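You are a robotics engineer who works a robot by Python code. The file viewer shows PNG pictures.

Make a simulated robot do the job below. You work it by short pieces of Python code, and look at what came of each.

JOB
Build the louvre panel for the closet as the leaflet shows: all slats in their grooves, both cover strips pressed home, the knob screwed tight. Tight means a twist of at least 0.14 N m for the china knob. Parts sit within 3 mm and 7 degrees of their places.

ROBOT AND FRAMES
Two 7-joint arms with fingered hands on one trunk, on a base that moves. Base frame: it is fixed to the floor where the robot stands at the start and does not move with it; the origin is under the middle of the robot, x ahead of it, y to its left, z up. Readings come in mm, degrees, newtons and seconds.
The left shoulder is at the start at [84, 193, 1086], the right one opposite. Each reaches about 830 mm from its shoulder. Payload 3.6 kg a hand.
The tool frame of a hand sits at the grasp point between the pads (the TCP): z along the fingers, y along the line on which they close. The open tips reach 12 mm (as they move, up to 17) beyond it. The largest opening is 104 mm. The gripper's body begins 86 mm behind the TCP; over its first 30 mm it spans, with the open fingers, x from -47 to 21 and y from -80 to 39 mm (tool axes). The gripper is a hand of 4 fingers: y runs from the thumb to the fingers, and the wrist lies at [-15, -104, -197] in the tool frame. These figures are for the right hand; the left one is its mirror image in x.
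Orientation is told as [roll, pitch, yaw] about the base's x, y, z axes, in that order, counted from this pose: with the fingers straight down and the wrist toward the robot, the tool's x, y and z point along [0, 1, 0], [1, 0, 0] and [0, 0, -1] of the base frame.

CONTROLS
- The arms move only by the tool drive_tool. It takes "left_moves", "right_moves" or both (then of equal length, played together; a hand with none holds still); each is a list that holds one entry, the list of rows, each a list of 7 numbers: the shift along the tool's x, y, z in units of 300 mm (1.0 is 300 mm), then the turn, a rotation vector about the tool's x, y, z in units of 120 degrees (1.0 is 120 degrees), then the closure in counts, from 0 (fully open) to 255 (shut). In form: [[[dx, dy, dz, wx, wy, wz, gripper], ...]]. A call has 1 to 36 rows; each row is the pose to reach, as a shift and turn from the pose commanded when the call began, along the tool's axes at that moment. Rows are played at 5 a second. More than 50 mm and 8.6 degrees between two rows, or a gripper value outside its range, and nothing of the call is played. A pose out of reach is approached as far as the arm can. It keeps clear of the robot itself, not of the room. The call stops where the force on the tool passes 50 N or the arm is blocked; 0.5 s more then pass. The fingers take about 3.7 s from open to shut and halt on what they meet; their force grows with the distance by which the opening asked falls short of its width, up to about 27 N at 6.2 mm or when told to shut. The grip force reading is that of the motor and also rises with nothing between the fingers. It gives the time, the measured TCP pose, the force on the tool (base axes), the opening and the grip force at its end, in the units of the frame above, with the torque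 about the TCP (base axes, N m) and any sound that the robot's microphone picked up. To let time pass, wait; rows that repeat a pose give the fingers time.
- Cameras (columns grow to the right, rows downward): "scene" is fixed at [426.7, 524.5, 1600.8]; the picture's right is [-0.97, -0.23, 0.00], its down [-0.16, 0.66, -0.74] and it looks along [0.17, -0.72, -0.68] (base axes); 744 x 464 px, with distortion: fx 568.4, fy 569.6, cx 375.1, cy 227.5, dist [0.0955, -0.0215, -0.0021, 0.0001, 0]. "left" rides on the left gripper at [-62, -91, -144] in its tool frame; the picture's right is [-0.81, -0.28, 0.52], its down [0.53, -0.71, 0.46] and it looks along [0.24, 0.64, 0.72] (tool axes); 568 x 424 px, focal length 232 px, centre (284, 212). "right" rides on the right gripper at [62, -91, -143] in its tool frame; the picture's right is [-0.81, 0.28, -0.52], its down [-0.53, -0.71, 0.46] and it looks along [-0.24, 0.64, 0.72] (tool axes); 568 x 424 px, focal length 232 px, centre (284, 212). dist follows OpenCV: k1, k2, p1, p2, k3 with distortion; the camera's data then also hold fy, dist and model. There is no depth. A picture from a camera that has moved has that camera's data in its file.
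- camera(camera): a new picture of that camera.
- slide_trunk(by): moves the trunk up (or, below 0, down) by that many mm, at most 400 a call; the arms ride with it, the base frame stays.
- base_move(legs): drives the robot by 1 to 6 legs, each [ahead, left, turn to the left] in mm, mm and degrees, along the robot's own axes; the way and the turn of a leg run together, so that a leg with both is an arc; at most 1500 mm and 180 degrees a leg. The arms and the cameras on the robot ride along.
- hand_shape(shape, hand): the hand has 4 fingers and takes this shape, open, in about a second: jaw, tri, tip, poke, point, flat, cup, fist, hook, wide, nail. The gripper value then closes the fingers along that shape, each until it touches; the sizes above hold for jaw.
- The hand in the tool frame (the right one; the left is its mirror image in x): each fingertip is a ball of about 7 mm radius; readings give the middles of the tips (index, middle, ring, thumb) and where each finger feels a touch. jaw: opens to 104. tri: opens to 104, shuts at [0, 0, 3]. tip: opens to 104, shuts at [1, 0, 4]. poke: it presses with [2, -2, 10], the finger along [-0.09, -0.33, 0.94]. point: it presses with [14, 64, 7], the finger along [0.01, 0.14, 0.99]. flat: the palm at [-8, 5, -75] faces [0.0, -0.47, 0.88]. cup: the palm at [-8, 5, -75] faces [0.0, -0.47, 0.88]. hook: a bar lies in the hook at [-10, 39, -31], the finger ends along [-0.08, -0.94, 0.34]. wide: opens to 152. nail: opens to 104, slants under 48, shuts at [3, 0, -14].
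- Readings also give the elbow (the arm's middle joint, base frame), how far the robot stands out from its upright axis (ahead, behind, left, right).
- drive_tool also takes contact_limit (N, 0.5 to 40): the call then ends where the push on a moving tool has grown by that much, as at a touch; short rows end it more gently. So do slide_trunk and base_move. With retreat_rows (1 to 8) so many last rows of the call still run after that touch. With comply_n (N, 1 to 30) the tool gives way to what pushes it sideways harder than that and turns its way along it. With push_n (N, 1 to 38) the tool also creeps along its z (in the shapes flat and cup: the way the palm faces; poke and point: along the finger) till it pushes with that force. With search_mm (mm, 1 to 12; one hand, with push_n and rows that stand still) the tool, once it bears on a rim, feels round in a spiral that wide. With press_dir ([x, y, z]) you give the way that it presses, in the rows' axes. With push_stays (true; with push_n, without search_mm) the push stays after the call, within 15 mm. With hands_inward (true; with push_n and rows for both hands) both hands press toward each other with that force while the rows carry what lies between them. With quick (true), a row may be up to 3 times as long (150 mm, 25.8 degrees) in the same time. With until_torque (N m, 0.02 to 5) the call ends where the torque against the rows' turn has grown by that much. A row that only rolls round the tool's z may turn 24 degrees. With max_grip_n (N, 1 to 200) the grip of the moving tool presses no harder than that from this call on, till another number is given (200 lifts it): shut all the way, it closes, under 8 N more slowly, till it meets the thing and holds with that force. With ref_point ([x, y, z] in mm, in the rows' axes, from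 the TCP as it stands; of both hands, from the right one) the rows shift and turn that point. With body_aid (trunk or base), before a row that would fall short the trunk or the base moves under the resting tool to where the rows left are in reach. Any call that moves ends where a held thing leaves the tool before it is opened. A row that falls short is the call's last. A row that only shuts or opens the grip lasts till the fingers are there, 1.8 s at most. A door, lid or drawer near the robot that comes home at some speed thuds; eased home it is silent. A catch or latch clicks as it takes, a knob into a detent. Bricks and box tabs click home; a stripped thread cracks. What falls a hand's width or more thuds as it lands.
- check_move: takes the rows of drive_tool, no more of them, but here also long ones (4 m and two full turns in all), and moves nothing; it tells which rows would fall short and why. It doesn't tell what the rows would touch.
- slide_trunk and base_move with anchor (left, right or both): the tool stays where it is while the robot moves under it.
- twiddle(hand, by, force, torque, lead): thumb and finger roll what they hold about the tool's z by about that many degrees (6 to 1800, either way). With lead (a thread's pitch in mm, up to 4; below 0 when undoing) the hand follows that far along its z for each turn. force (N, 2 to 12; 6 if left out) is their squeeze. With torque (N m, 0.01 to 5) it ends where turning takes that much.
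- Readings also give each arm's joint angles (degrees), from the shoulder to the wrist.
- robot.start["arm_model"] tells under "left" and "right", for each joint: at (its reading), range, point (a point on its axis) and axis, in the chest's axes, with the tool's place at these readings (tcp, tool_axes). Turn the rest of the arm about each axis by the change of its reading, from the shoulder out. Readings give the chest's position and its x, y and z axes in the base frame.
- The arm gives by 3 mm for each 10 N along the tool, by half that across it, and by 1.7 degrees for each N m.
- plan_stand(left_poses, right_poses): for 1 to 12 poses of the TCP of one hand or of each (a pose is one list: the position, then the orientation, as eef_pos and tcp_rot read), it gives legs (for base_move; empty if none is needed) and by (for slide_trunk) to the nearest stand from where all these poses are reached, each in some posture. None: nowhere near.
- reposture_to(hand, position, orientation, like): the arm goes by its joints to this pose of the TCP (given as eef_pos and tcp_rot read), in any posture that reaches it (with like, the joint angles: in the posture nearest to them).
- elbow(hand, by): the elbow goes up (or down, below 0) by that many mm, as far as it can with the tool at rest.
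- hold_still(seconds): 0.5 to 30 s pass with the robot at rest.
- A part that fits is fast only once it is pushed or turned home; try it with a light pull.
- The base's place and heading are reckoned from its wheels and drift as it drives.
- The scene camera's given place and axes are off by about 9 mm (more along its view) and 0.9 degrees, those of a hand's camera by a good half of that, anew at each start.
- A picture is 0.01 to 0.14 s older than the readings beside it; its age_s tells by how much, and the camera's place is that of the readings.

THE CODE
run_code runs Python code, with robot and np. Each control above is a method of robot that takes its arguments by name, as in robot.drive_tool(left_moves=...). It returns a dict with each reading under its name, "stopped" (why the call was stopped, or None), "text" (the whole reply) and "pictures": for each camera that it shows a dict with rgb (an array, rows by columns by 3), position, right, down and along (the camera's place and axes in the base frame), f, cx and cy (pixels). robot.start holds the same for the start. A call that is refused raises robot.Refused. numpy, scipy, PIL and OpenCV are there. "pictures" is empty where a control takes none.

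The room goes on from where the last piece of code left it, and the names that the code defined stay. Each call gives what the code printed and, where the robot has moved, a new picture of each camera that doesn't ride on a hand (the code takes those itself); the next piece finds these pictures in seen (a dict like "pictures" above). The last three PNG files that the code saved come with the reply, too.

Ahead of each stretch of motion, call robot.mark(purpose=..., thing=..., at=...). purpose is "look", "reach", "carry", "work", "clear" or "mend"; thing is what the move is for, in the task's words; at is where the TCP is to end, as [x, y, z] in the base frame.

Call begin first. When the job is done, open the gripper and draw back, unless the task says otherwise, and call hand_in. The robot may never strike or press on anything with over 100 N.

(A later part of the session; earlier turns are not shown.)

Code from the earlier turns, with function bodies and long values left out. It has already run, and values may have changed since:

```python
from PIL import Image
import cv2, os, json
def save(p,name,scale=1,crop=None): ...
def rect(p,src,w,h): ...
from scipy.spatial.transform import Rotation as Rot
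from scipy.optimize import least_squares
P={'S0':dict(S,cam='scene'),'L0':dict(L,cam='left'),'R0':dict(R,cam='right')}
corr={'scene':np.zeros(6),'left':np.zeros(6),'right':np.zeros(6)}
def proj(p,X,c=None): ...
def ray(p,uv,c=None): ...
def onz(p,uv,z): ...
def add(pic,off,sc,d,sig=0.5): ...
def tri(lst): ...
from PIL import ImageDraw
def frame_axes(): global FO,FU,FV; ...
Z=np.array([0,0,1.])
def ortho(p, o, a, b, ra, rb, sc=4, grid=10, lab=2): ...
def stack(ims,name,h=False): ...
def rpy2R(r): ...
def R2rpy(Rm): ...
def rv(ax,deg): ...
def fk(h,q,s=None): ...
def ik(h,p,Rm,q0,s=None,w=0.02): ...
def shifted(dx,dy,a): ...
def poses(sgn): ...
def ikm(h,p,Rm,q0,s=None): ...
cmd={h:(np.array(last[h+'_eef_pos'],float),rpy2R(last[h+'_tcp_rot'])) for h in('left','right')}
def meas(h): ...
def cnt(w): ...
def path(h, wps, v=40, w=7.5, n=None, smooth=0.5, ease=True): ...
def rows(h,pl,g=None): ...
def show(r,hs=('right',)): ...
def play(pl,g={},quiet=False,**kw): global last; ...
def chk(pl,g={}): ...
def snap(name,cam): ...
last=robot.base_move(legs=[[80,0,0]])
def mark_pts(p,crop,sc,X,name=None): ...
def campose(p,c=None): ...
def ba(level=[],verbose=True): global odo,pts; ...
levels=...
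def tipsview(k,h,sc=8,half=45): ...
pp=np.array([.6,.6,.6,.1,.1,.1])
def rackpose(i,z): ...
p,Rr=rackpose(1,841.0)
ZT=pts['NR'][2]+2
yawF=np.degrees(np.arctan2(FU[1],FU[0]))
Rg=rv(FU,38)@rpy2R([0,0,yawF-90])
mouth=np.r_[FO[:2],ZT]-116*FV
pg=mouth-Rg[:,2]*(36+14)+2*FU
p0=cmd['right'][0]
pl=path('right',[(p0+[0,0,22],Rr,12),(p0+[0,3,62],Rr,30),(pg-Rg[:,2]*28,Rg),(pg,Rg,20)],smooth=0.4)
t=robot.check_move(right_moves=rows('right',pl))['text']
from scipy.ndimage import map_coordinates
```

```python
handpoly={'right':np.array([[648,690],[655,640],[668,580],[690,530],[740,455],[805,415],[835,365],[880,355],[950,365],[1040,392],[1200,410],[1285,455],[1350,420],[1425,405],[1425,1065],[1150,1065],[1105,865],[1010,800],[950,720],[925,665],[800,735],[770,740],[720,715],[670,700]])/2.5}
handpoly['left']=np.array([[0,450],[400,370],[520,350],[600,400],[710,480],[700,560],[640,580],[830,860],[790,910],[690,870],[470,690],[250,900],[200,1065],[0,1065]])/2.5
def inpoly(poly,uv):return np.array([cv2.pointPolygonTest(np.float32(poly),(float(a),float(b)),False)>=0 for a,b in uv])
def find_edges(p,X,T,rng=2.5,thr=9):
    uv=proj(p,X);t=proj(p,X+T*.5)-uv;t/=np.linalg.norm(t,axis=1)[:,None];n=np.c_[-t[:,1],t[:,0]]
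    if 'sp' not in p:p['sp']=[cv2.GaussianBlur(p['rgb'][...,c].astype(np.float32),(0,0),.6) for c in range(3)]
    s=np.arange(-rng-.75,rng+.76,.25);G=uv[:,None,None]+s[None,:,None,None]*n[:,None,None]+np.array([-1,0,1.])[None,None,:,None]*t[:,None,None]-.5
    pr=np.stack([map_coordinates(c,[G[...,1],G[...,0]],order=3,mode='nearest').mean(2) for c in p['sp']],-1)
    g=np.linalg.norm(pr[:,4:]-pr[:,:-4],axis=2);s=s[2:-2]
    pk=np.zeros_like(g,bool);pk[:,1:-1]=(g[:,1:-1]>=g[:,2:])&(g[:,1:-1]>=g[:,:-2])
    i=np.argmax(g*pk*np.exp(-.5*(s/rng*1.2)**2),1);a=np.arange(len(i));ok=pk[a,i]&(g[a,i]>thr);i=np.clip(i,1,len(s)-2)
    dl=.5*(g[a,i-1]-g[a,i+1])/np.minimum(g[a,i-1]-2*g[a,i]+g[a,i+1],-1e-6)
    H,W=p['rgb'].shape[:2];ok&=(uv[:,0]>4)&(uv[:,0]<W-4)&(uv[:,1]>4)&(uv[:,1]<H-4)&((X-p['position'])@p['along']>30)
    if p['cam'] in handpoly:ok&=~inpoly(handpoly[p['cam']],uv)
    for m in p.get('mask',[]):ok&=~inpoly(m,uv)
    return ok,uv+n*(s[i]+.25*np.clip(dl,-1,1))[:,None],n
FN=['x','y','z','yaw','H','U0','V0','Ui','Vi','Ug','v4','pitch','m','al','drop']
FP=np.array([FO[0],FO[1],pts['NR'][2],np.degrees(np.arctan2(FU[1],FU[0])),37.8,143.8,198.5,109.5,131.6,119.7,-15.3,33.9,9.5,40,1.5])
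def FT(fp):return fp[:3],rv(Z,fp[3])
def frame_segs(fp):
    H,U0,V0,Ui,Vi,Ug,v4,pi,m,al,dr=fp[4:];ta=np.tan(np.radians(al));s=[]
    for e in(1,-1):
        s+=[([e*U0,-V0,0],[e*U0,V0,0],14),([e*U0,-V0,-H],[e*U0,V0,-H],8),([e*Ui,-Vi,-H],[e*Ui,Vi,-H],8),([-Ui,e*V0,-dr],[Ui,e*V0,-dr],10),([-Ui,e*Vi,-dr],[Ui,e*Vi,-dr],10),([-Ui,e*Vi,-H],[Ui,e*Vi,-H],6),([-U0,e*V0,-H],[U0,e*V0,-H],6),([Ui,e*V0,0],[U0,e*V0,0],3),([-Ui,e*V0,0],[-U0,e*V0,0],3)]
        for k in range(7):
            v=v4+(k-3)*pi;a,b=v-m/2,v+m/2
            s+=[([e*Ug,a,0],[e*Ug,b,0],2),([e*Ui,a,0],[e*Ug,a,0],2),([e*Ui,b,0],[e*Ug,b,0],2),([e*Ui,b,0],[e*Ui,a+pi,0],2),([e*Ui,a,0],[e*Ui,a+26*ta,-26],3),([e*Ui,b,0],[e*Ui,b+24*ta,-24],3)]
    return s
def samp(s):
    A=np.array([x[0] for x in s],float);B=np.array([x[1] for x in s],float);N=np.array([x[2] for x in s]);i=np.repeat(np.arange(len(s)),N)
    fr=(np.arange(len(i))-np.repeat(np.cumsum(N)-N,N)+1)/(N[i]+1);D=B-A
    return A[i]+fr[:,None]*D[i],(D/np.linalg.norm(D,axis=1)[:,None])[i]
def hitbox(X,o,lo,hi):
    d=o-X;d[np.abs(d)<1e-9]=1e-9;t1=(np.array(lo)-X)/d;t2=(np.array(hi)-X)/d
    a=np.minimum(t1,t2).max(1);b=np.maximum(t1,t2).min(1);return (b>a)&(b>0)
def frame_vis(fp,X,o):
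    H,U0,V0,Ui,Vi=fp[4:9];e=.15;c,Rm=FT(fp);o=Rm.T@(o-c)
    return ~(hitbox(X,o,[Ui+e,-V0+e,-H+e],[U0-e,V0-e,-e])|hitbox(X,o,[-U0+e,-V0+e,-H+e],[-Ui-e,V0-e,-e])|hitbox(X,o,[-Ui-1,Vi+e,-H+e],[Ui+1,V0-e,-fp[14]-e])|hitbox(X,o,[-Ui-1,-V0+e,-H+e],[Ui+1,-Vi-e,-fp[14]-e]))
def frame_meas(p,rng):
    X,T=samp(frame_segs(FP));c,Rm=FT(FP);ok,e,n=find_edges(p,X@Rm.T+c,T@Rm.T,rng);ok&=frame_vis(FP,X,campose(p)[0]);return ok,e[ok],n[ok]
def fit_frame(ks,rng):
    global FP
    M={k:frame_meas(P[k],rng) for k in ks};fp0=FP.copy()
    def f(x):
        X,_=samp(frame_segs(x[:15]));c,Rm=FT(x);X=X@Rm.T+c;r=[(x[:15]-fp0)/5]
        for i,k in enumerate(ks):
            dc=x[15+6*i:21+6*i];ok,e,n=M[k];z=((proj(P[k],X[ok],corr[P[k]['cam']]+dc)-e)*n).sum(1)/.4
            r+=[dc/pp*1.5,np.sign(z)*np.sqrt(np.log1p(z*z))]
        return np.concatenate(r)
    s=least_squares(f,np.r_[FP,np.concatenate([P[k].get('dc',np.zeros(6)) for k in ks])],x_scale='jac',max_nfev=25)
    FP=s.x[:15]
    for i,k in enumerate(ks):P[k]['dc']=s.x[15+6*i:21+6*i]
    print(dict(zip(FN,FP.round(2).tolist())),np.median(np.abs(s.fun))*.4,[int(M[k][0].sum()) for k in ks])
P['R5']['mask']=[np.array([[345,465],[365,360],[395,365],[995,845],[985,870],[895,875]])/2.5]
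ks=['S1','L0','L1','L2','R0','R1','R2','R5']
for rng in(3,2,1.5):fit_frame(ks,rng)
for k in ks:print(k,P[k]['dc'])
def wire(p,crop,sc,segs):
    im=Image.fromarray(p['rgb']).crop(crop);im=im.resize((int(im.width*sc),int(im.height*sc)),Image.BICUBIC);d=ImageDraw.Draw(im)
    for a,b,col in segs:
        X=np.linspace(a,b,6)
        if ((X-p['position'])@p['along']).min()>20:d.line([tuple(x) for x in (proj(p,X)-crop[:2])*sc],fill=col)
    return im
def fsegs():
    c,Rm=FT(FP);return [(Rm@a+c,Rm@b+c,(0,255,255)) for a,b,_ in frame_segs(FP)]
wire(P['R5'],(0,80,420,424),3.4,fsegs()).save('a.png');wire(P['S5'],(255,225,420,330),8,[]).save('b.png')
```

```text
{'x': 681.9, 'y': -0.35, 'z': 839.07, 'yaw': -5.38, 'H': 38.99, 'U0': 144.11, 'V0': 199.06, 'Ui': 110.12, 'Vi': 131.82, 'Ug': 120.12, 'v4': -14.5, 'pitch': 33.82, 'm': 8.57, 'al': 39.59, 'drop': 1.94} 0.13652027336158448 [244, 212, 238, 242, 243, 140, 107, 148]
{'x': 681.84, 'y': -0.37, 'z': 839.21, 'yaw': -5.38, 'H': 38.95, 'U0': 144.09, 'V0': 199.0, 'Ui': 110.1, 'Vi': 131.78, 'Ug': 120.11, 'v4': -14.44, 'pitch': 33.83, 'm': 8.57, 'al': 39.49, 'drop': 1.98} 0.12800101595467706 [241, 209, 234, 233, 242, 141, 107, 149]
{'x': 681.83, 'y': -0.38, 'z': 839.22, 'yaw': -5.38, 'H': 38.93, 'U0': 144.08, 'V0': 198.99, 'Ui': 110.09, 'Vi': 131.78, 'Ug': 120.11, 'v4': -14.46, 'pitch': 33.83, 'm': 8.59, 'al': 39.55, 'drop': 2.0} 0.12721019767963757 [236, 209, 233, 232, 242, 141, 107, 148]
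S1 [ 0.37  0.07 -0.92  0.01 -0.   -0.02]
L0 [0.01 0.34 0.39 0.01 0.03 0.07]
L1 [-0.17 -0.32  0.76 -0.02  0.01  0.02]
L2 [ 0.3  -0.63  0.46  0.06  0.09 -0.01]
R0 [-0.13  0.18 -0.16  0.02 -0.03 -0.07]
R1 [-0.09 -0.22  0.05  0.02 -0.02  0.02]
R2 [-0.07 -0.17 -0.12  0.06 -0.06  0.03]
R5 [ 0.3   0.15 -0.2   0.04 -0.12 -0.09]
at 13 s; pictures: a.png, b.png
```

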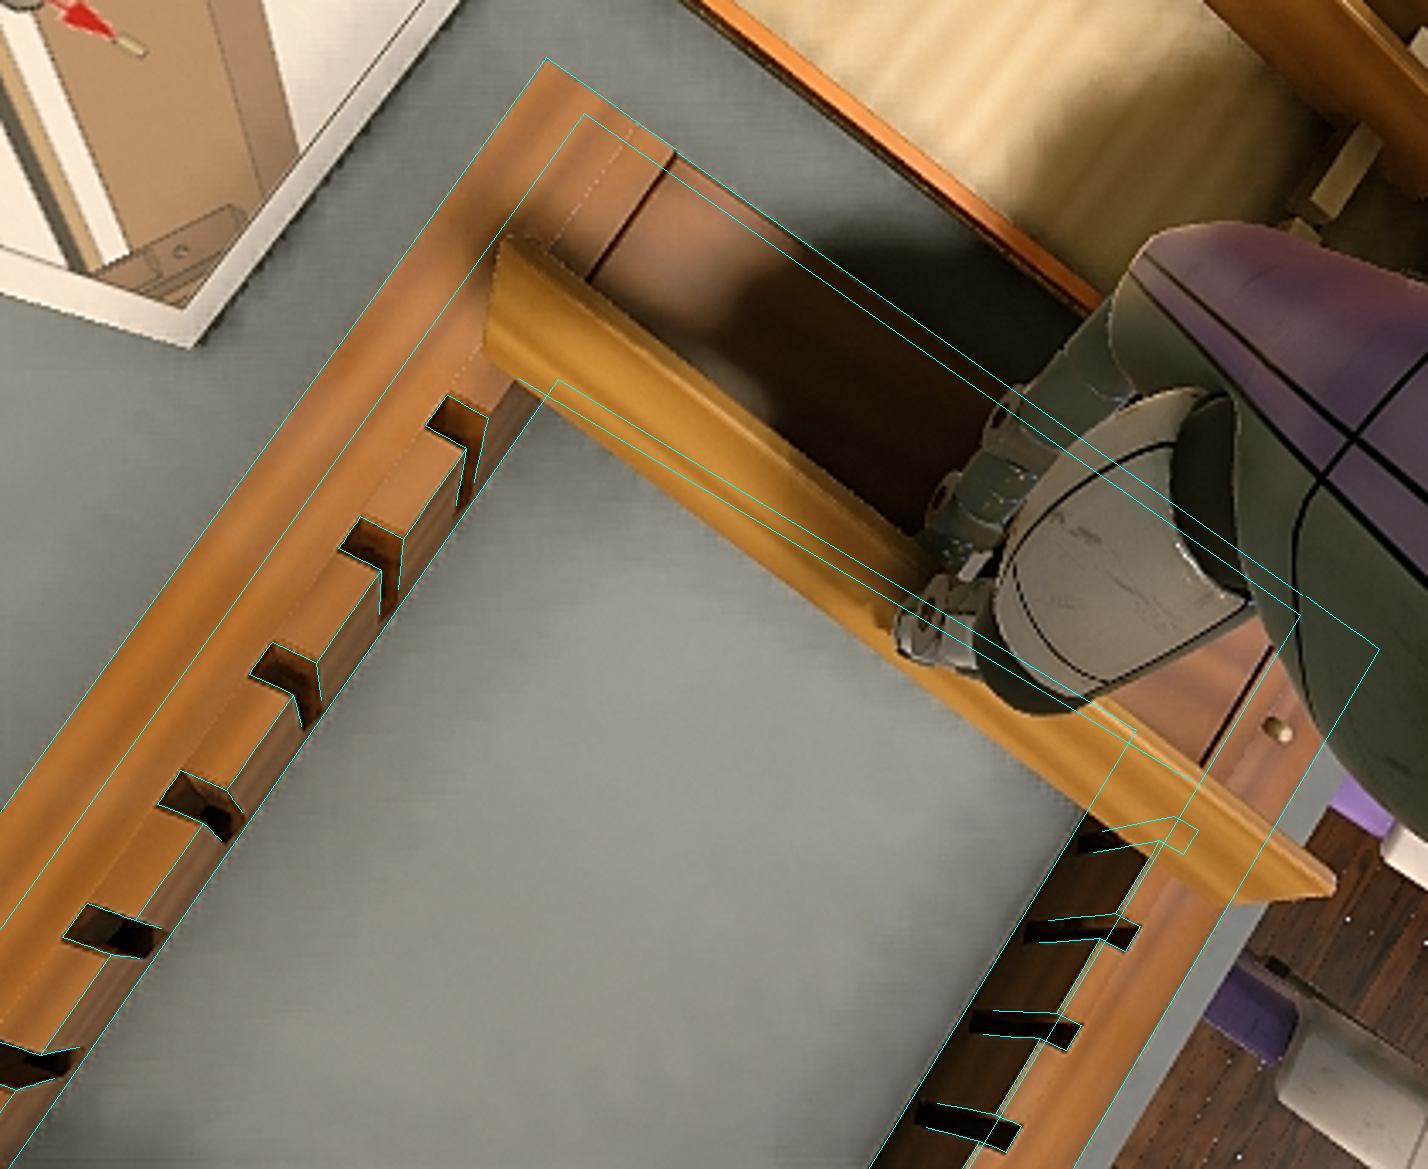

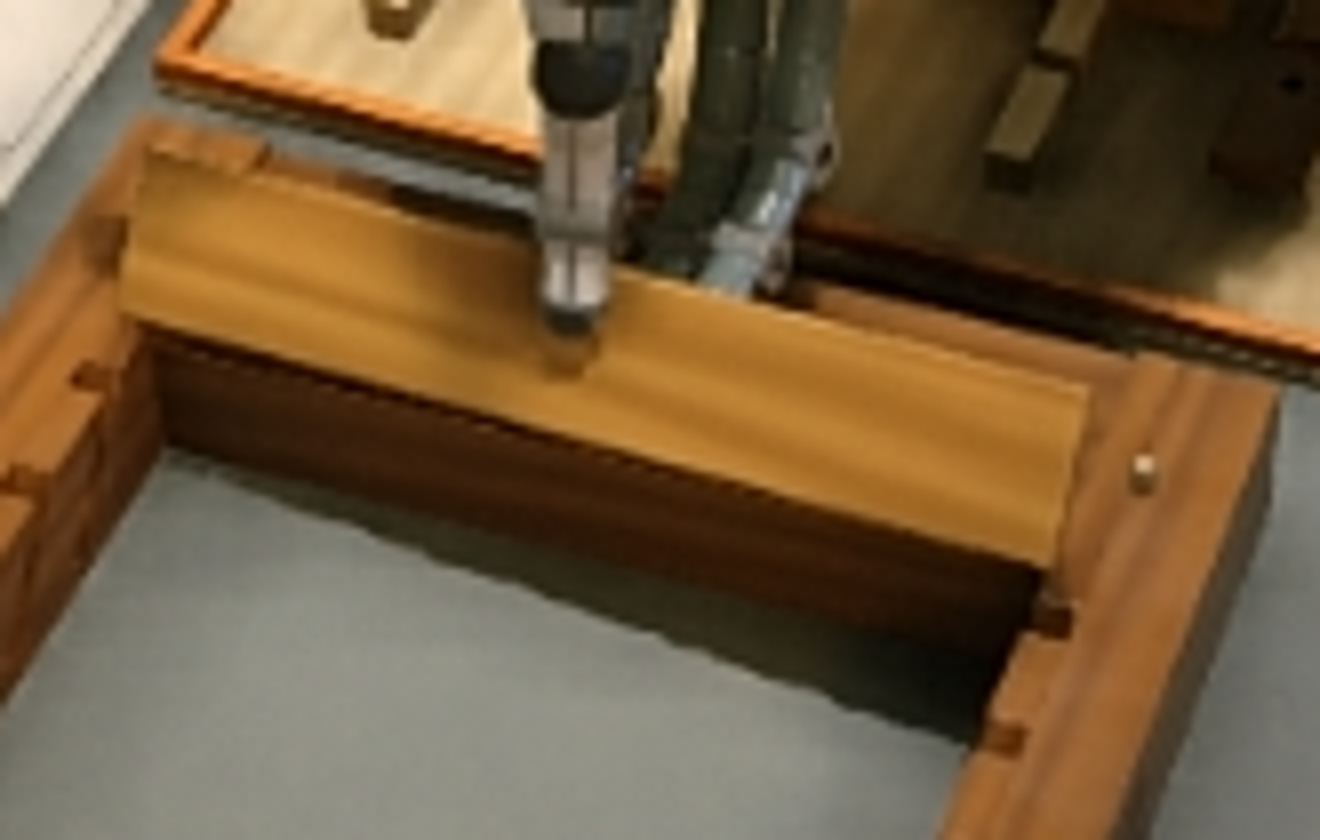

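```python
SD=np.array([236.5,40,5.5]);RAD=1.0
def slat_segs(sd,o):
    Ls,W,t=sd;s=[]
    cs=np.array([[a*(t/2-RAD),b*(W/2-RAD)] for a in(1,-1) for b in(1,-1)]);d=-o[1:]/np.linalg.norm(o[1:]);n=np.array([-d[1],d[0]])
    ang=((cs-o[1:])@n)/((cs-o[1:])@d)
    for i,sg in((np.argmax(ang),1),(np.argmin(ang),-1)):
        c=cs[i]+sg*RAD*n;s.append(([-Ls/2,*c],[Ls/2,*c],40))
    for e in(1,-1):
        y=np.sign(o[1])*t/2*(1 if e*o[0]<Ls/2 else -1);s.append(([e*Ls/2,y,-W/2],[e*Ls/2,y,W/2],12))
    return s
def cau(z):return np.sign(z)*np.sqrt(np.log1p(z*z))
def slat_poly(p,c,Rm,m=3):
    X=np.array([[a*(SD[0]/2+m),b*(SD[2]/2+m),e*(SD[1]/2+m)] for a in(1,-1) for b in(1,-1) for e in(1,-1)])@Rm.T+c
    return cv2.convexHull(np.float32(proj(p,X)))[:,0]
def register(k,rngs=(3,2,1.5)):
    p=P[k];p.setdefault('dc',np.zeros(6));X,_=samp(frame_segs(FP));c,Rm=FT(FP);X=X@Rm.T+c
    for rng in rngs:
        ok,e,n=frame_meas(p,rng)
        s=least_squares(lambda dc:np.r_[dc/pp,cau(((proj(p,X[ok],corr[p['cam']]+dc)-e)*n).sum(1)/(.25*rng))],p['dc']);p['dc']=s.x
    return int(ok.sum()),round(float(np.median(np.abs(s.fun))*.25*rng),2)
def fit_slat(ks,c,Rm,rngs=(4,3,2,1.5),dims=False):
    global SD
    for rng in rngs:
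        M={}
        for k in ks:
            o=Rm.T@(campose(P[k])[0]-c);X,T=samp(slat_segs(SD,o));ok,e,n=find_edges(P[k],X@Rm.T+c,T@Rm.T,rng if k[0]=='R' else max(1.5,rng/2),7);M[k]=(o,ok,e[ok],n[ok])
        def f(x):
            r=[x[:6]/10,x[6:]/(3 if dims else 1e-3)];R2=Rm@cv2.Rodrigues(np.radians(x[3:6]))[0]
            for k,(o,ok,e,n) in M.items():
                X,_=samp(slat_segs(SD+x[6:],o));r.append(cau(((proj(P[k],X[ok]@R2.T+c+x[:3])-e)*n).sum(1)/(.25*rng)))
            return np.concatenate(r)
        s=least_squares(f,np.zeros(9));c=c+s.x[:3];Rm=Rm@cv2.Rodrigues(np.radians(s.x[3:6]))[0]
        if dims:SD=SD+s.x[6:]
    print('slat fit',[int(m[1].sum()) for m in M.values()],round(np.median(np.abs(s.fun))*.25*rng,2),round(np.percentile(np.abs(s.fun),85)*.25*rng,2))
    return c,Rm
AL=39.8
FC,FRm=FT(FP);FU,FV=FRm[:,0],FRm[:,1]
def groove(k):return FC+FV*(FP[10]+(k-4)*FP[11]),rv(FU,AL)@rpy2R([0,0,FP[3]-90])
def report(c,Rm,k):
    g,G=groove(k);p,T=cmd['right']
    print('in hand',T.T@(c-p),np.degrees(Rot.from_matrix(T.T@Rm).as_rotvec()),'| ends in groove axes',[G.T@(c+Rm@[e*SD[0]/2,0,SD[1]/2]-g) for e in(1,-1)],np.degrees(Rot.from_matrix(G.T@Rm).as_rotvec()))
p,T=cmd['right']
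cor={'R5':[np.array(a)/8+o for a,o in[((703,170),(60,130)),((657,440),(60,130)),((1100,628),(255,265)),((832,653),(255,265))]],'S5':[np.array(a)/8+(255,225) for a in[(142,150),(120,312),(1090,387),(1056,570)]]}
def f(x):
    X=np.array([[a*118.2,-2.7,b*20] for a in(1,-1) for b in(-1,1)])@(T@cv2.Rodrigues(x[3:])[0]).T+p+T@x[:3]
    return np.concatenate([(proj(P[k],X)-v).ravel() for k,v in cor.items()])
s=least_squares(f,np.r_[0,0,15,0,0,0.]);c,Rs=p+T@s.x[:3],T@cv2.Rodrigues(s.x[3:])[0];print(s.fun);report(c,Rs,1)
for k in('R5','S5','L5'):P[k]['mask']=[slat_poly(P[k],c,Rs)];print(k,register(k),P[k]['dc'])
c,Rs=fit_slat(['R5','S5','L5'],c,Rs,(3,2,1.5,1.5),True);print(SD);report(c,Rs,1)
report(*fit_slat(['R5'],c,Rs),1);report(*fit_slat(['R5','S5'],c,Rs),1)
def ssegs(k,c,Rm):return [(Rm@a+c,Rm@b+c,(255,0,255)) for a,b,_ in slat_segs(SD,Rm.T@(campose(P[k])[0]-c))]
wire(P['R5'],(100,130,410,370),4.5,ssegs('R5',c,Rs)).save('a.png')
for uv in[(944/3.4,496/3.4+80),(1000/3.4,416/3.4+80)]:
    o,d=ray(P['R5'],uv);o=T.T@(o-p);d=T.T@d;print([o+d*(x-o[0])/d[0] for x in(13,15,17)])
```

```text
[-0.11  0.29  0.26 -0.16  1.54 -0.1  -1.49 -0.15  0.49 -0.37 -0.6   0.53 -0.16  0.11 -0.41  0.11]
in hand [-1.55 -1.14 15.89] [ 0.89 -0.65  7.61] | ends in groove axes [array([117.4 ,  13.77, -12.86]), array([-116.98,  -17.79,  -14.63])] [-0.9  -0.49  7.67]
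R5 (147, 0.11) [ 0.46  0.23 -0.21  0.06 -0.15 -0.08]
S5 (221, 0.12) [ 0.69  0.06 -1.18  0.01 -0.01 -0.  ]
L5 (211, 0.13) [-0.28  0.26 -0.48  0.    0.09 -0.1 ]
slat fit [0, 0, 0] 0.0 0.0
[236.5  40.    5.5]
in hand [-1.55 -1.14 15.89] [ 0.89 -0.65  7.61] | ends in groove axes [array([117.4 ,  13.77, -12.86]), array([-116.98,  -17.79,  -14.63])] [-0.9  -0.49  7.67]
slat fit [0] 0.0 0.0
in hand [-1.55 -1.14 15.89] [ 0.89 -0.65  7.61] | ends in groove axes [array([117.4 ,  13.77, -12.86]), array([-116.98,  -17.79,  -14.63])] [-0.9  -0.49  7.67]
slat fit [0, 0] 0.0 0.0
in hand [-1.55 -1.14 15.89] [ 0.89 -0.65  7.61] | ends in groove axes [array([117.4 ,  13.77, -12.86]), array([-116.98,  -17.79,  -14.63])] [-0.9  -0.49  7.67]
[array([13.  , 16.21, -6.91]), array([ 15.  ,  11.46, -12.89]), array([ 17.  ,   6.71, -18.87])]
[array([ 13.  ,  31.64, -22.92]), array([ 15.  ,  26.21, -28.2 ]), array([ 17.  ,  20.79, -33.48])]
at 13 s; pictures: a.png
```

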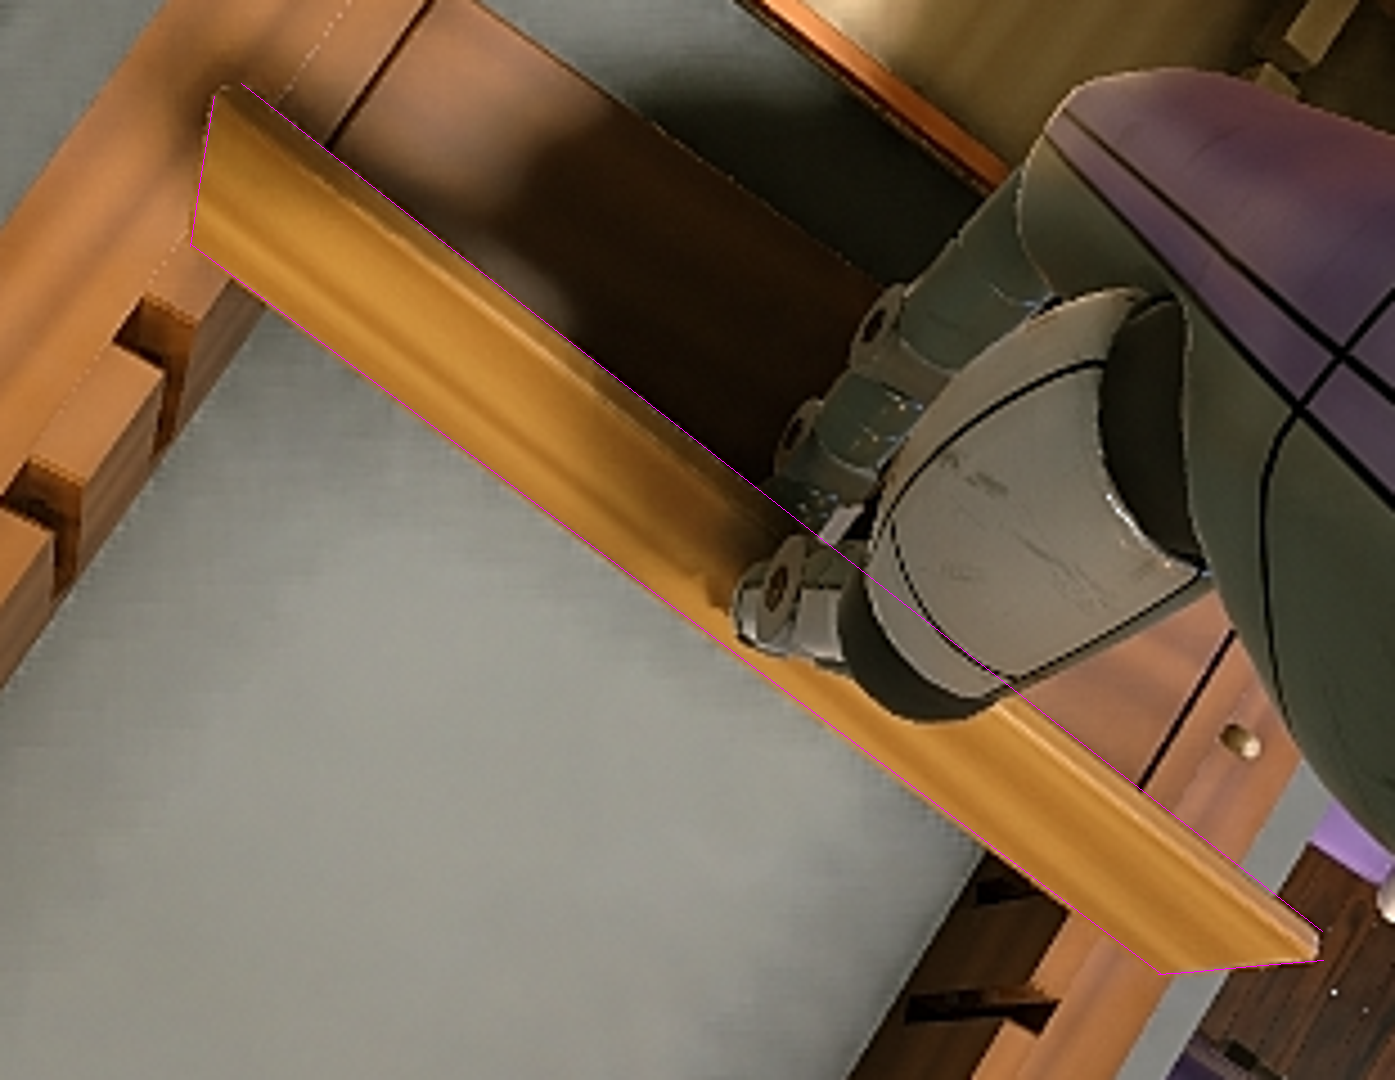

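```python
for k in('R5','S5','L5'):P[k]['mask']=[]
c,Rs=fit_slat(['R5','S5','L5'],c,Rs,(3,2,1.5,1.5),True);print(SD);report(c,Rs,1)
report(*fit_slat(['R5'],c,Rs),1);report(*fit_slat(['R5','S5'],c,Rs),1);report(*fit_slat(['R5','L5'],c,Rs),1)
wire(P['R5'],(100,130,410,370),4.5,ssegs('R5',c,Rs)).save('a.png')
stack([wire(P['S5'],(255,235,420,310),8,ssegs('S5',c,Rs)),wire(P['L5'],(330,0,495,80),8,ssegs('L5',c,Rs))],'b.png')
```

```text
slat fit [91, 104, 102] 0.15 0.34
[236.03  38.98   5.29]
in hand [-0.81 -1.58 15.77] [ 2.57 -0.51  7.79] | ends in groove axes [array([117.95,  13.08, -13.54]), array([-115.87,  -19.13,  -15.18])] [ 0.78 -0.35  7.85]
slat fit [91] 0.08 0.24
in hand [-1.39 -2.09 15.2 ] [2.12 0.27 7.31] | ends in groove axes [array([117.75,  11.73, -15.72]), array([-116.33,  -18.49,  -14.09])] [0.33 0.42 7.35]
slat fit [91, 103] 0.1 0.28
in hand [-0.66 -1.71 15.58] [ 2.44 -0.41  7.74] | ends in groove axes [array([118.15,  12.88, -13.95]), array([-115.7 ,  -19.11,  -15.14])] [ 0.64 -0.25  7.79]
slat fit [91, 102] 0.15 0.36
in hand [-0.88 -1.53 15.89] [ 2.55 -0.55  7.79] | ends in groove axes [array([117.86,  13.14, -13.34]), array([-115.95,  -19.08,  -15.13])] [ 0.76 -0.38  7.85]
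at 13 s; pictures: a.png, b.png
```

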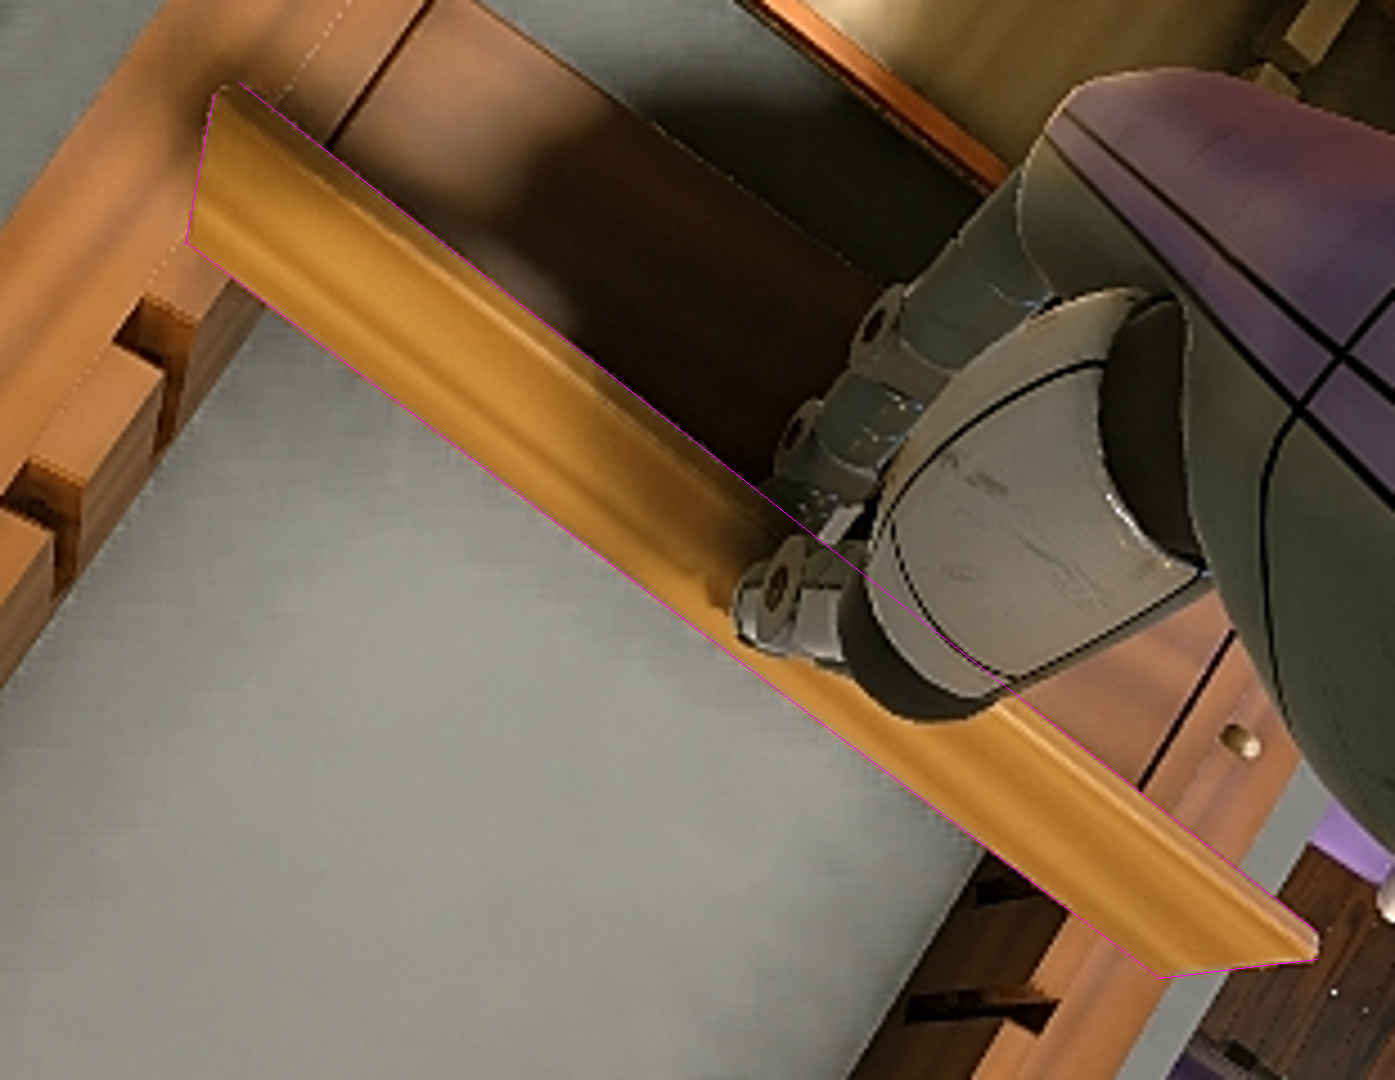

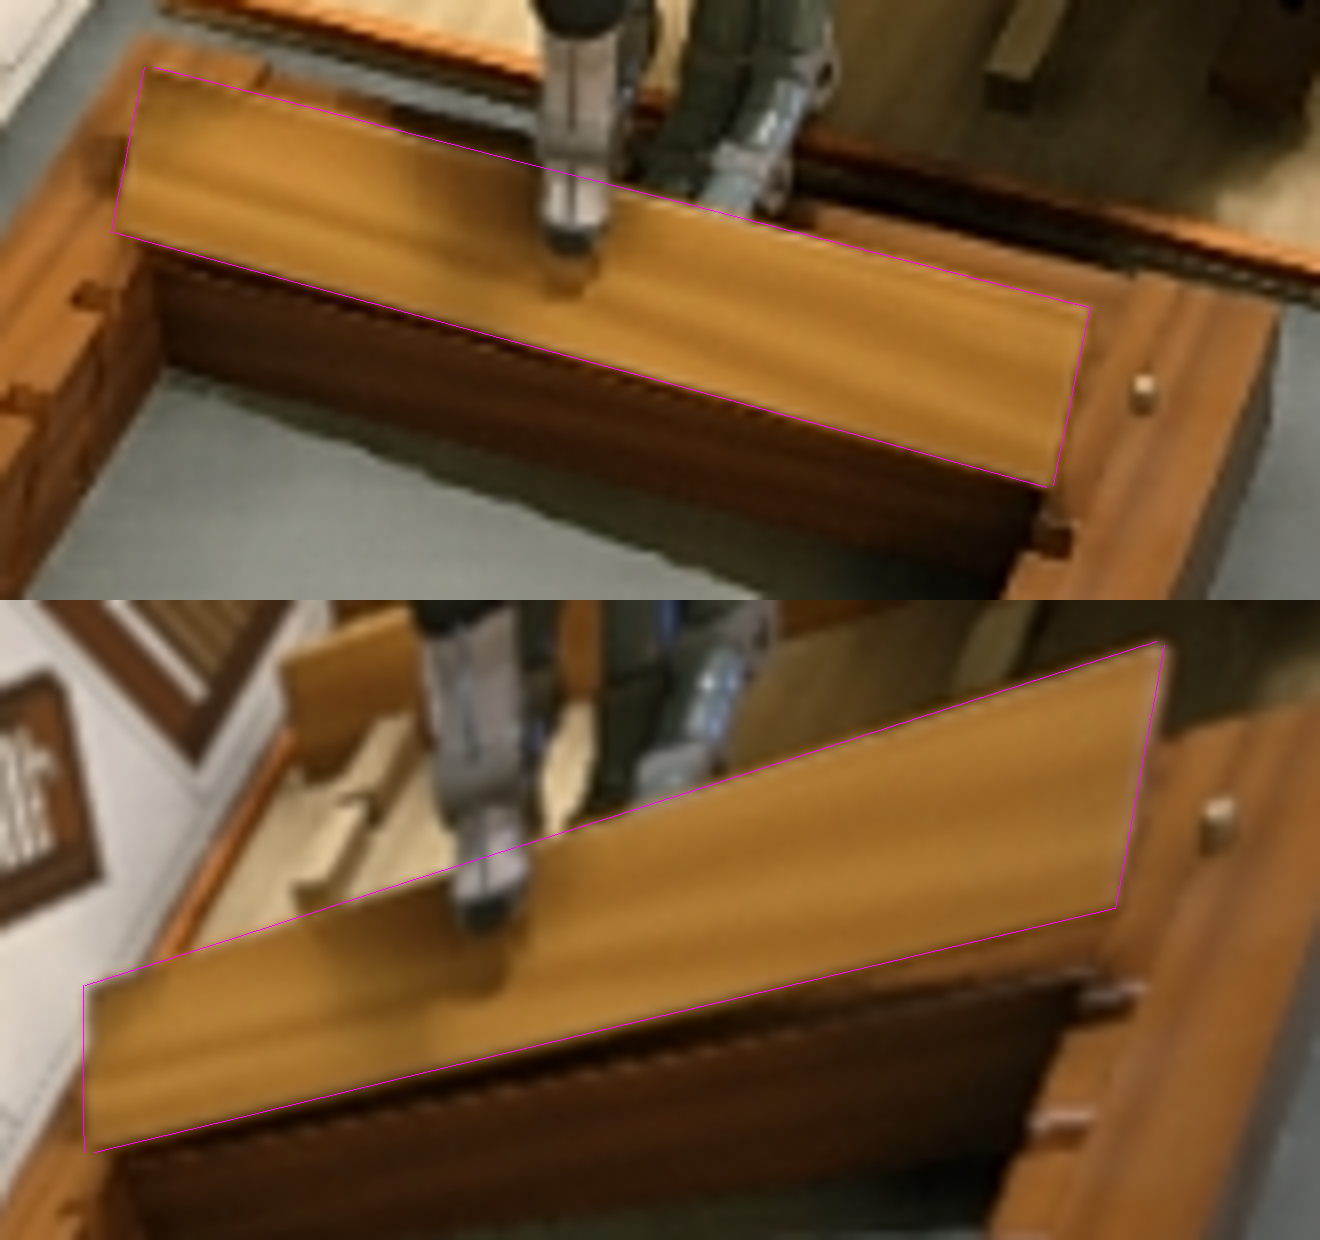

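```python
def inhand(c,Rs):
    p,T=cmd['right'];return T.T@(c-p),T.T@Rs
def hand_for(ih,k,s,y=0.3,da=0):
    g,G=groove(k);Rs=G@rv([1,0,0],da);c=g+G@[0,y,s]-Rs@[0,0,SD[1]/2];T=Rs@ih[1].T;return c-T@ih[0],T
NP=[6]
def look_slat(ih,k,rngs=(4,3,2,1.5),pic=True):
    i=NP[0];NP[0]+=1;ks=['R%d'%i,'S%d'%i,'L%d'%i]
    p,T=cmd['right'];c,Rs=p+T@ih[0],T@ih[1]
    for kk,cam in zip(ks,('right','scene','left')):
        snap(kk,cam)
        if cam!='right' and (cam=='scene' or np.abs(P[kk]['position']-P['L5']['position']).max()<4):
            for a in('position','right','down','along','dc','Rm'):P[kk][a]=P[kk[0]+'5'][a].copy()
        P[kk]['mask']=[slat_poly(P[kk],c,Rs,5)]+[slat_poly(P[kk],*x,1) for x in placed]
        if cam!='scene':print(kk,register(kk),P[kk]['dc'],end=' ')
        P[kk]['mask']=[]
    c,Rs=fit_slat(ks,c,Rs,rngs);report(c,Rs,k)
    if pic:wire(P[ks[0]],(80,120,420,380),4,ssegs(ks[0],c,Rs)).save('a.png')
    return inhand(c,Rs)
placed=[]
ih=inhand(c,Rs);ih0=ih
tg=hand_for(ih,1,-6,0.3,-2)
play({'right':path('right',[(*tg,6)],w=4,ease=False)});print(last['right_joint angles'])
ih=look_slat(ih,1)
```

```text
t 13.6 stopped: None
right pos [670.4, -142.6, 871.6] rot [6.1, 34.9, -85.8] F [-0.5, -0.6, -1.9] T [0.01, -0.02, -0.01] w 0.0 26.8 | meas-cmd [ 1.08 -0.5   0.52] [0.09 0.04 0.11]
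  > right_touch: [[6.2, 3.4, 5.5], [-11.2, 0.8, 3.3], [-26.5, -2.0, 0.5], [0.1, -3.8, 2.5]]
  > right joints allow a turn about the tool's z of: [20.0, -100.0]
[-48.4, 141.2, 78.7, 88.4, 91.4, -82.2, 138.6]
R6 (123, 0.11) [-0.36  0.2  -0.33  0.08 -0.06 -0.11] L6 (198, 0.14) [-0.32  0.38 -0.51 -0.    0.08 -0.11] slat fit [91, 104, 98] 0.18 0.36
in hand [-1.27 -2.04 15.79] [ 3.08 -2.22  8.3 ] | ends in groove axes [array([116.86,   0.99,  -2.41]), array([-119.06,   -1.46,   -9.48])] [-1.6  -1.72  0.57]
at 14 s; pictures: scene, a.png
```

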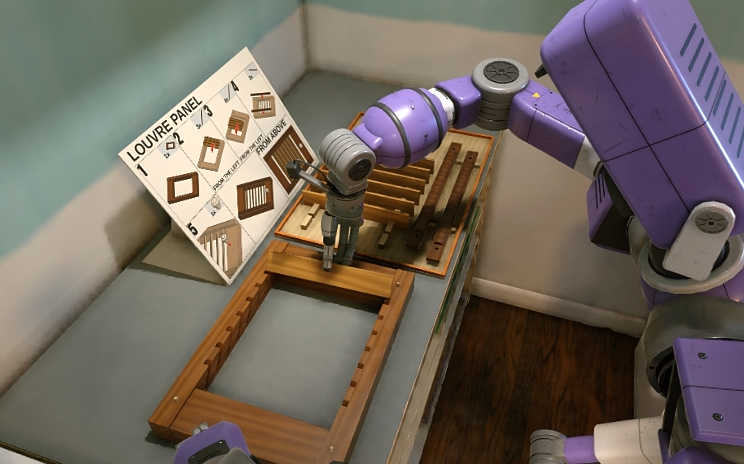

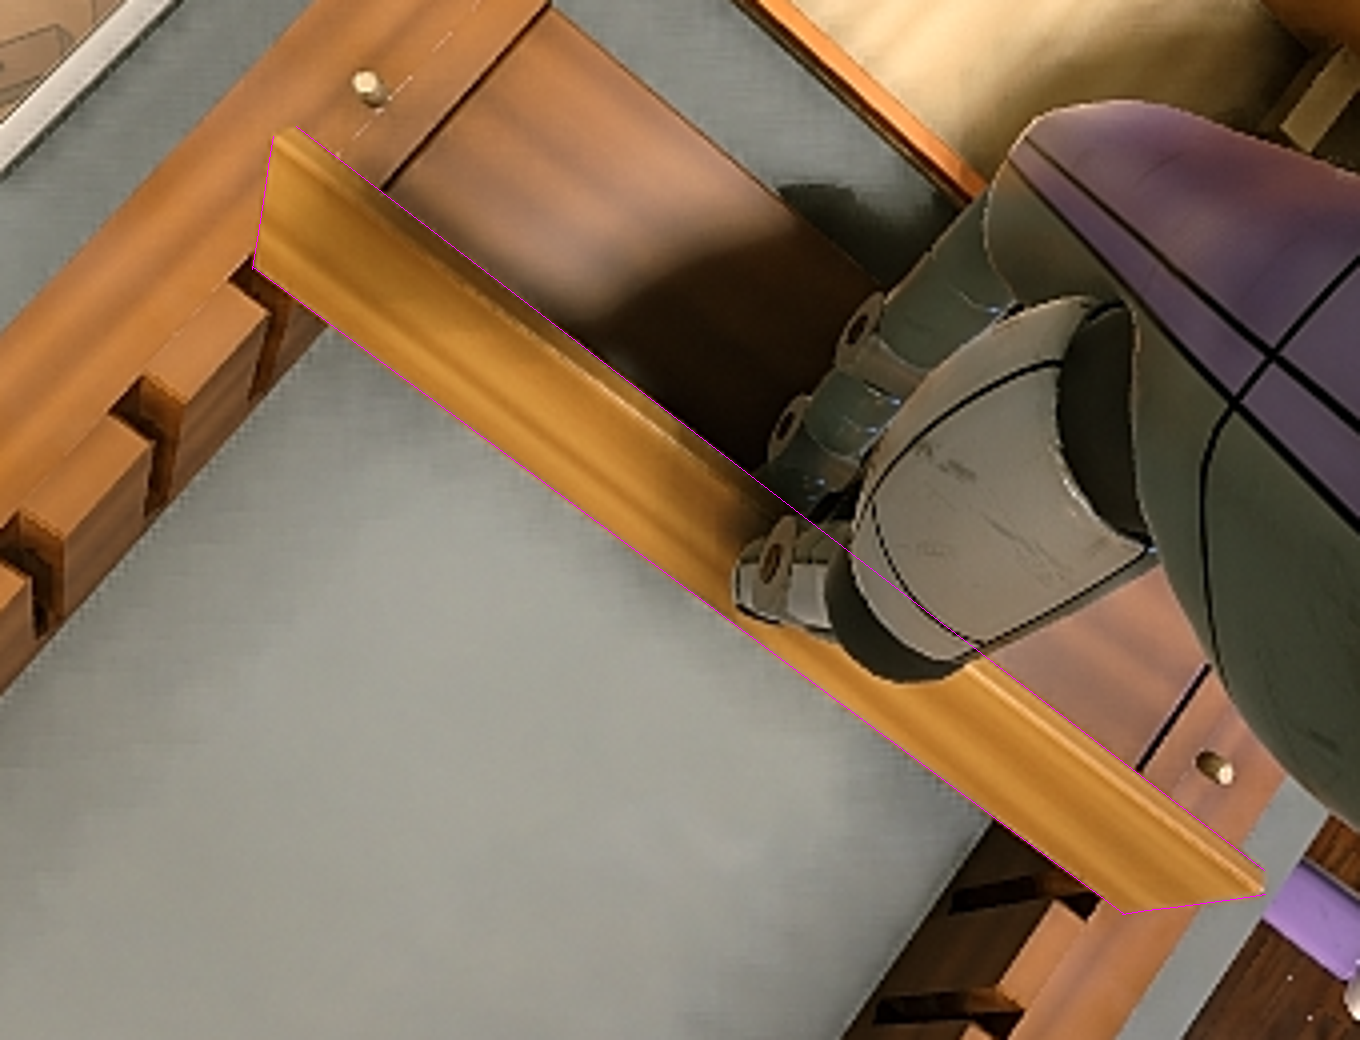

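```python
def mount(h):
    ks=[k for k in P if P[k]['cam']==h and 'state' in P[k] and (h=='right' or int(k[1:])<6)];ts=[];Rs_=[]
    for k in ks:
        s=P[k]['state'];T=rpy2R(s[h+'_tcp_rot']);campose(P[k]);ts.append(T.T@(P[k]['position']-s[h+'_eef_pos']));Rs_.append(T.T@P[k]['Rm'])
    return np.mean(ts,0),Rot.from_matrix(Rs_).mean().as_matrix()
MT={'right':mount('right'),'left':mount('left')}
def tool_vis(k):
    p=P[k];t,M=MT[p['cam']];o,Rm=campose(p,p['dc']);T=Rm@M.T;return o-T@t,T
def relcam(k,ih):
    p,T=P[k]['cmd']['right'];pv,Tv=tool_vis(k);c,Rs=p+T@ih[0],T@ih[1]
    print(k,'seen-cmd',T.T@(pv-p),np.degrees(Rot.from_matrix(T.T@Tv).as_rotvec()),'true in hand',Tv.T@(c-pv),np.degrees(Rot.from_matrix(Tv.T@Rs).as_rotvec()))
relcam('R5',ih0);relcam('R6',ih)
ih2=look_slat(ih,1,pic=False);relcam('R7',ih2)
r=robot.camera(camera='right');print(r['text'])
```

```text
R5 seen-cmd [-0.83  0.38  0.7 ] [-0.43 -0.02 -0.32] true in hand [ 0.03 -2.07 15.05] [ 3.   -0.51  8.11]
R6 seen-cmd [-0.55 -0.09  0.46] [-0.   -0.   -0.22] true in hand [-0.7  -1.95 15.32] [ 3.09 -2.21  8.52]
R7 (121, 0.11) [-0.36  0.21 -0.33  0.08 -0.06 -0.1 ] L7 (201, 0.15) [-0.24  0.43 -0.48  0.01  0.07 -0.11] slat fit [91, 104, 99] 0.18 0.36
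in hand [-1.27 -2.04 15.78] [ 3.13 -2.21  8.3 ] | ends in groove axes [array([116.86,   0.98,  -2.43]), array([-119.06,   -1.48,   -9.47])] [-1.56 -1.72  0.57]
R7 seen-cmd [-0.56 -0.1   0.47] [-0.   -0.   -0.22] true in hand [-0.7  -1.94 15.31] [ 3.13 -2.2   8.52]
taken
at 14 s; pictures: none, as the robot has not moved
```

```python
tg=hand_for(ih,1,-3.5,0.2,-2)
play({'right':[tg]})
ih=look_slat(ih,1);relcam('R%d'%(NP[0]-1),ih)
```

```text
t 14.1 stopped: None
right pos [669.4, -141.2, 868.5] rot [8.1, 33.9, -85.2] F [0.3, -0.1, 0.5] T [0.0, 0.04, -0.01] w 0.0 27.3 | meas-cmd [-0.09 -0.49 -0.62] [-0.23 -0.03  0.22]
  > right_touch: [[7.3, 3.2, 4.4], [-10.7, 0.1, 2.6], [-27.0, -0.8, 0.2], [-0.5, -4.0, 3.3]]
  > right joints allow a turn about the tool's z of: [20.0, -100.0]
R8 (119, 0.13) [ 0.03  0.63 -0.12  0.05 -0.01  0.02] L8 (187, 0.14) [-0.22  0.2  -0.55  0.01  0.08 -0.1 ] slat fit [90, 103, 100] 0.18 0.34
in hand [-1.66 -2.4  16.46] [ 2.77 -2.65  7.71] | ends in groove axes [array([117.45,  -1.05,  -1.88]), array([-118.56,    1.21,   -3.7 ])] [-2.35 -0.43 -0.56]
R8 seen-cmd [-0.97 -0.28  1.23] [-0.34 -0.06 -0.36] true in hand [-0.66 -2.22 15.22] [ 3.12 -2.61  8.06]
at 14 s; pictures: scene, a.png
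```

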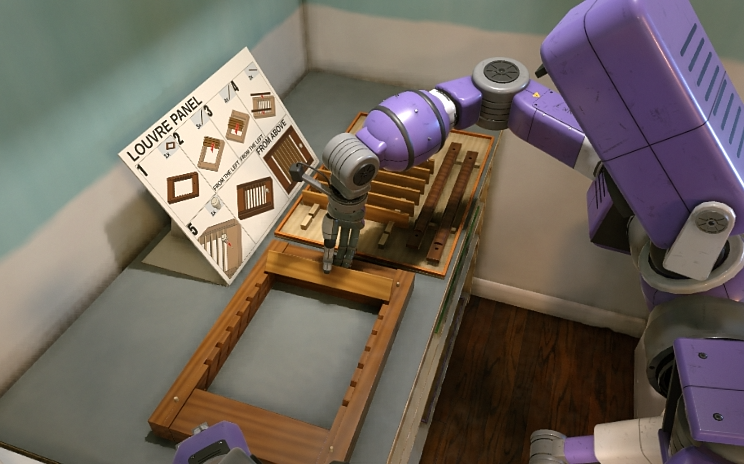

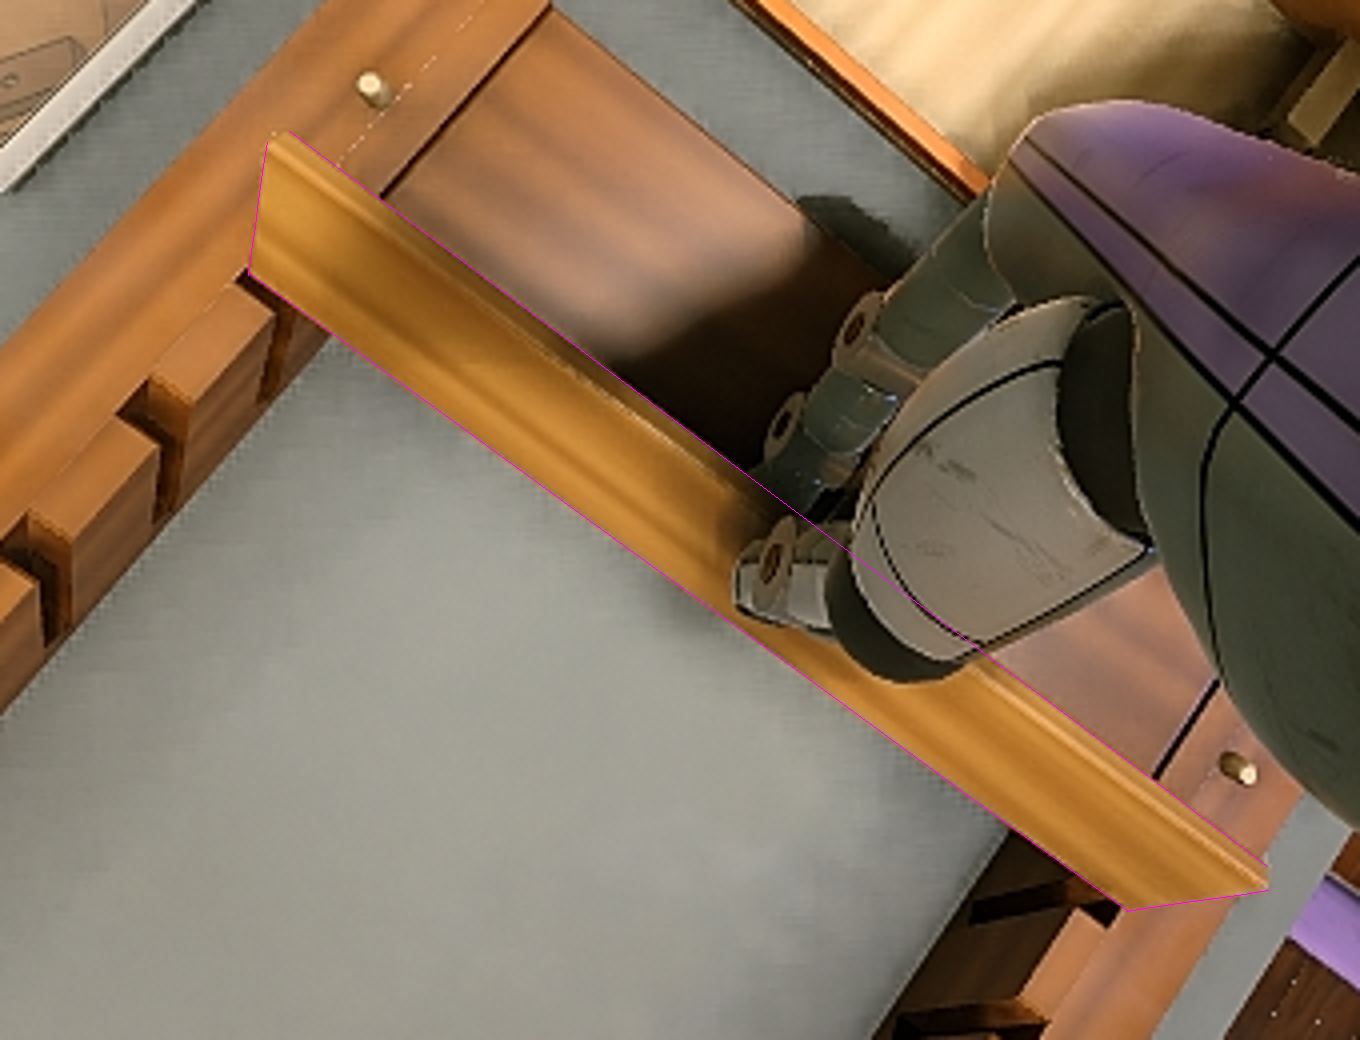

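```python
ihm=(ih[0],ih[1]@rv(Z,0.15))
pl=[hand_for(ihm,1,s,y,da) for s,y,da in[(-0.5,0,-2),(1.5,1.3,-2),(5,1.3,-2.5),(9.5,1.1,-3.5),(14,0.8,-4.5)]]
play({'right':pl},contact_limit=4)
ih=look_slat(ih,1);relcam('R%d'%(NP[0]-1),ih)
```

```text
t 15.5 stopped: None
right pos [669.8, -128.7, 855.2] rot [7.8, 31.8, -86.0] F [-0.1, 0.4, 0.3] T [0.02, 0.05, 0.0] w 0.0 27.7 | meas-cmd [-1.02  0.85 -1.41] [-0.19 -0.04  0.17]
  > right_touch: [[6.3, 2.1, 3.6], [-10.6, -0.5, 3.1], [-27.5, -2.0, 0.1], [0.1, -3.7, 3.9]]
  > right joints allow a turn about the tool's z of: [10.0, -200.0]
R9 (107, 0.14) [ 0.59  0.14  0.62  0.13 -0.12 -0.09] L9 (196, 0.14) [-0.25  0.39 -0.44 -0.04  0.08 -0.11] slat fit [87, 98, 100] 0.21 0.42
in hand [-1.64 -2.61 17.27] [ 3.75 -2.55  8.09] | ends in groove axes [array([118.07,   0.75,  14.73]), array([-117.96,   -0.05,   14.97])] [-3.51  0.05  0.2 ]
R9 seen-cmd [-1.12 -0.51  1.7 ] [-0.28 -0.1  -0.34] true in hand [-0.48 -2.18 15.56] [ 4.04 -2.45  8.42]
at 16 s; pictures: scene, a.png
```

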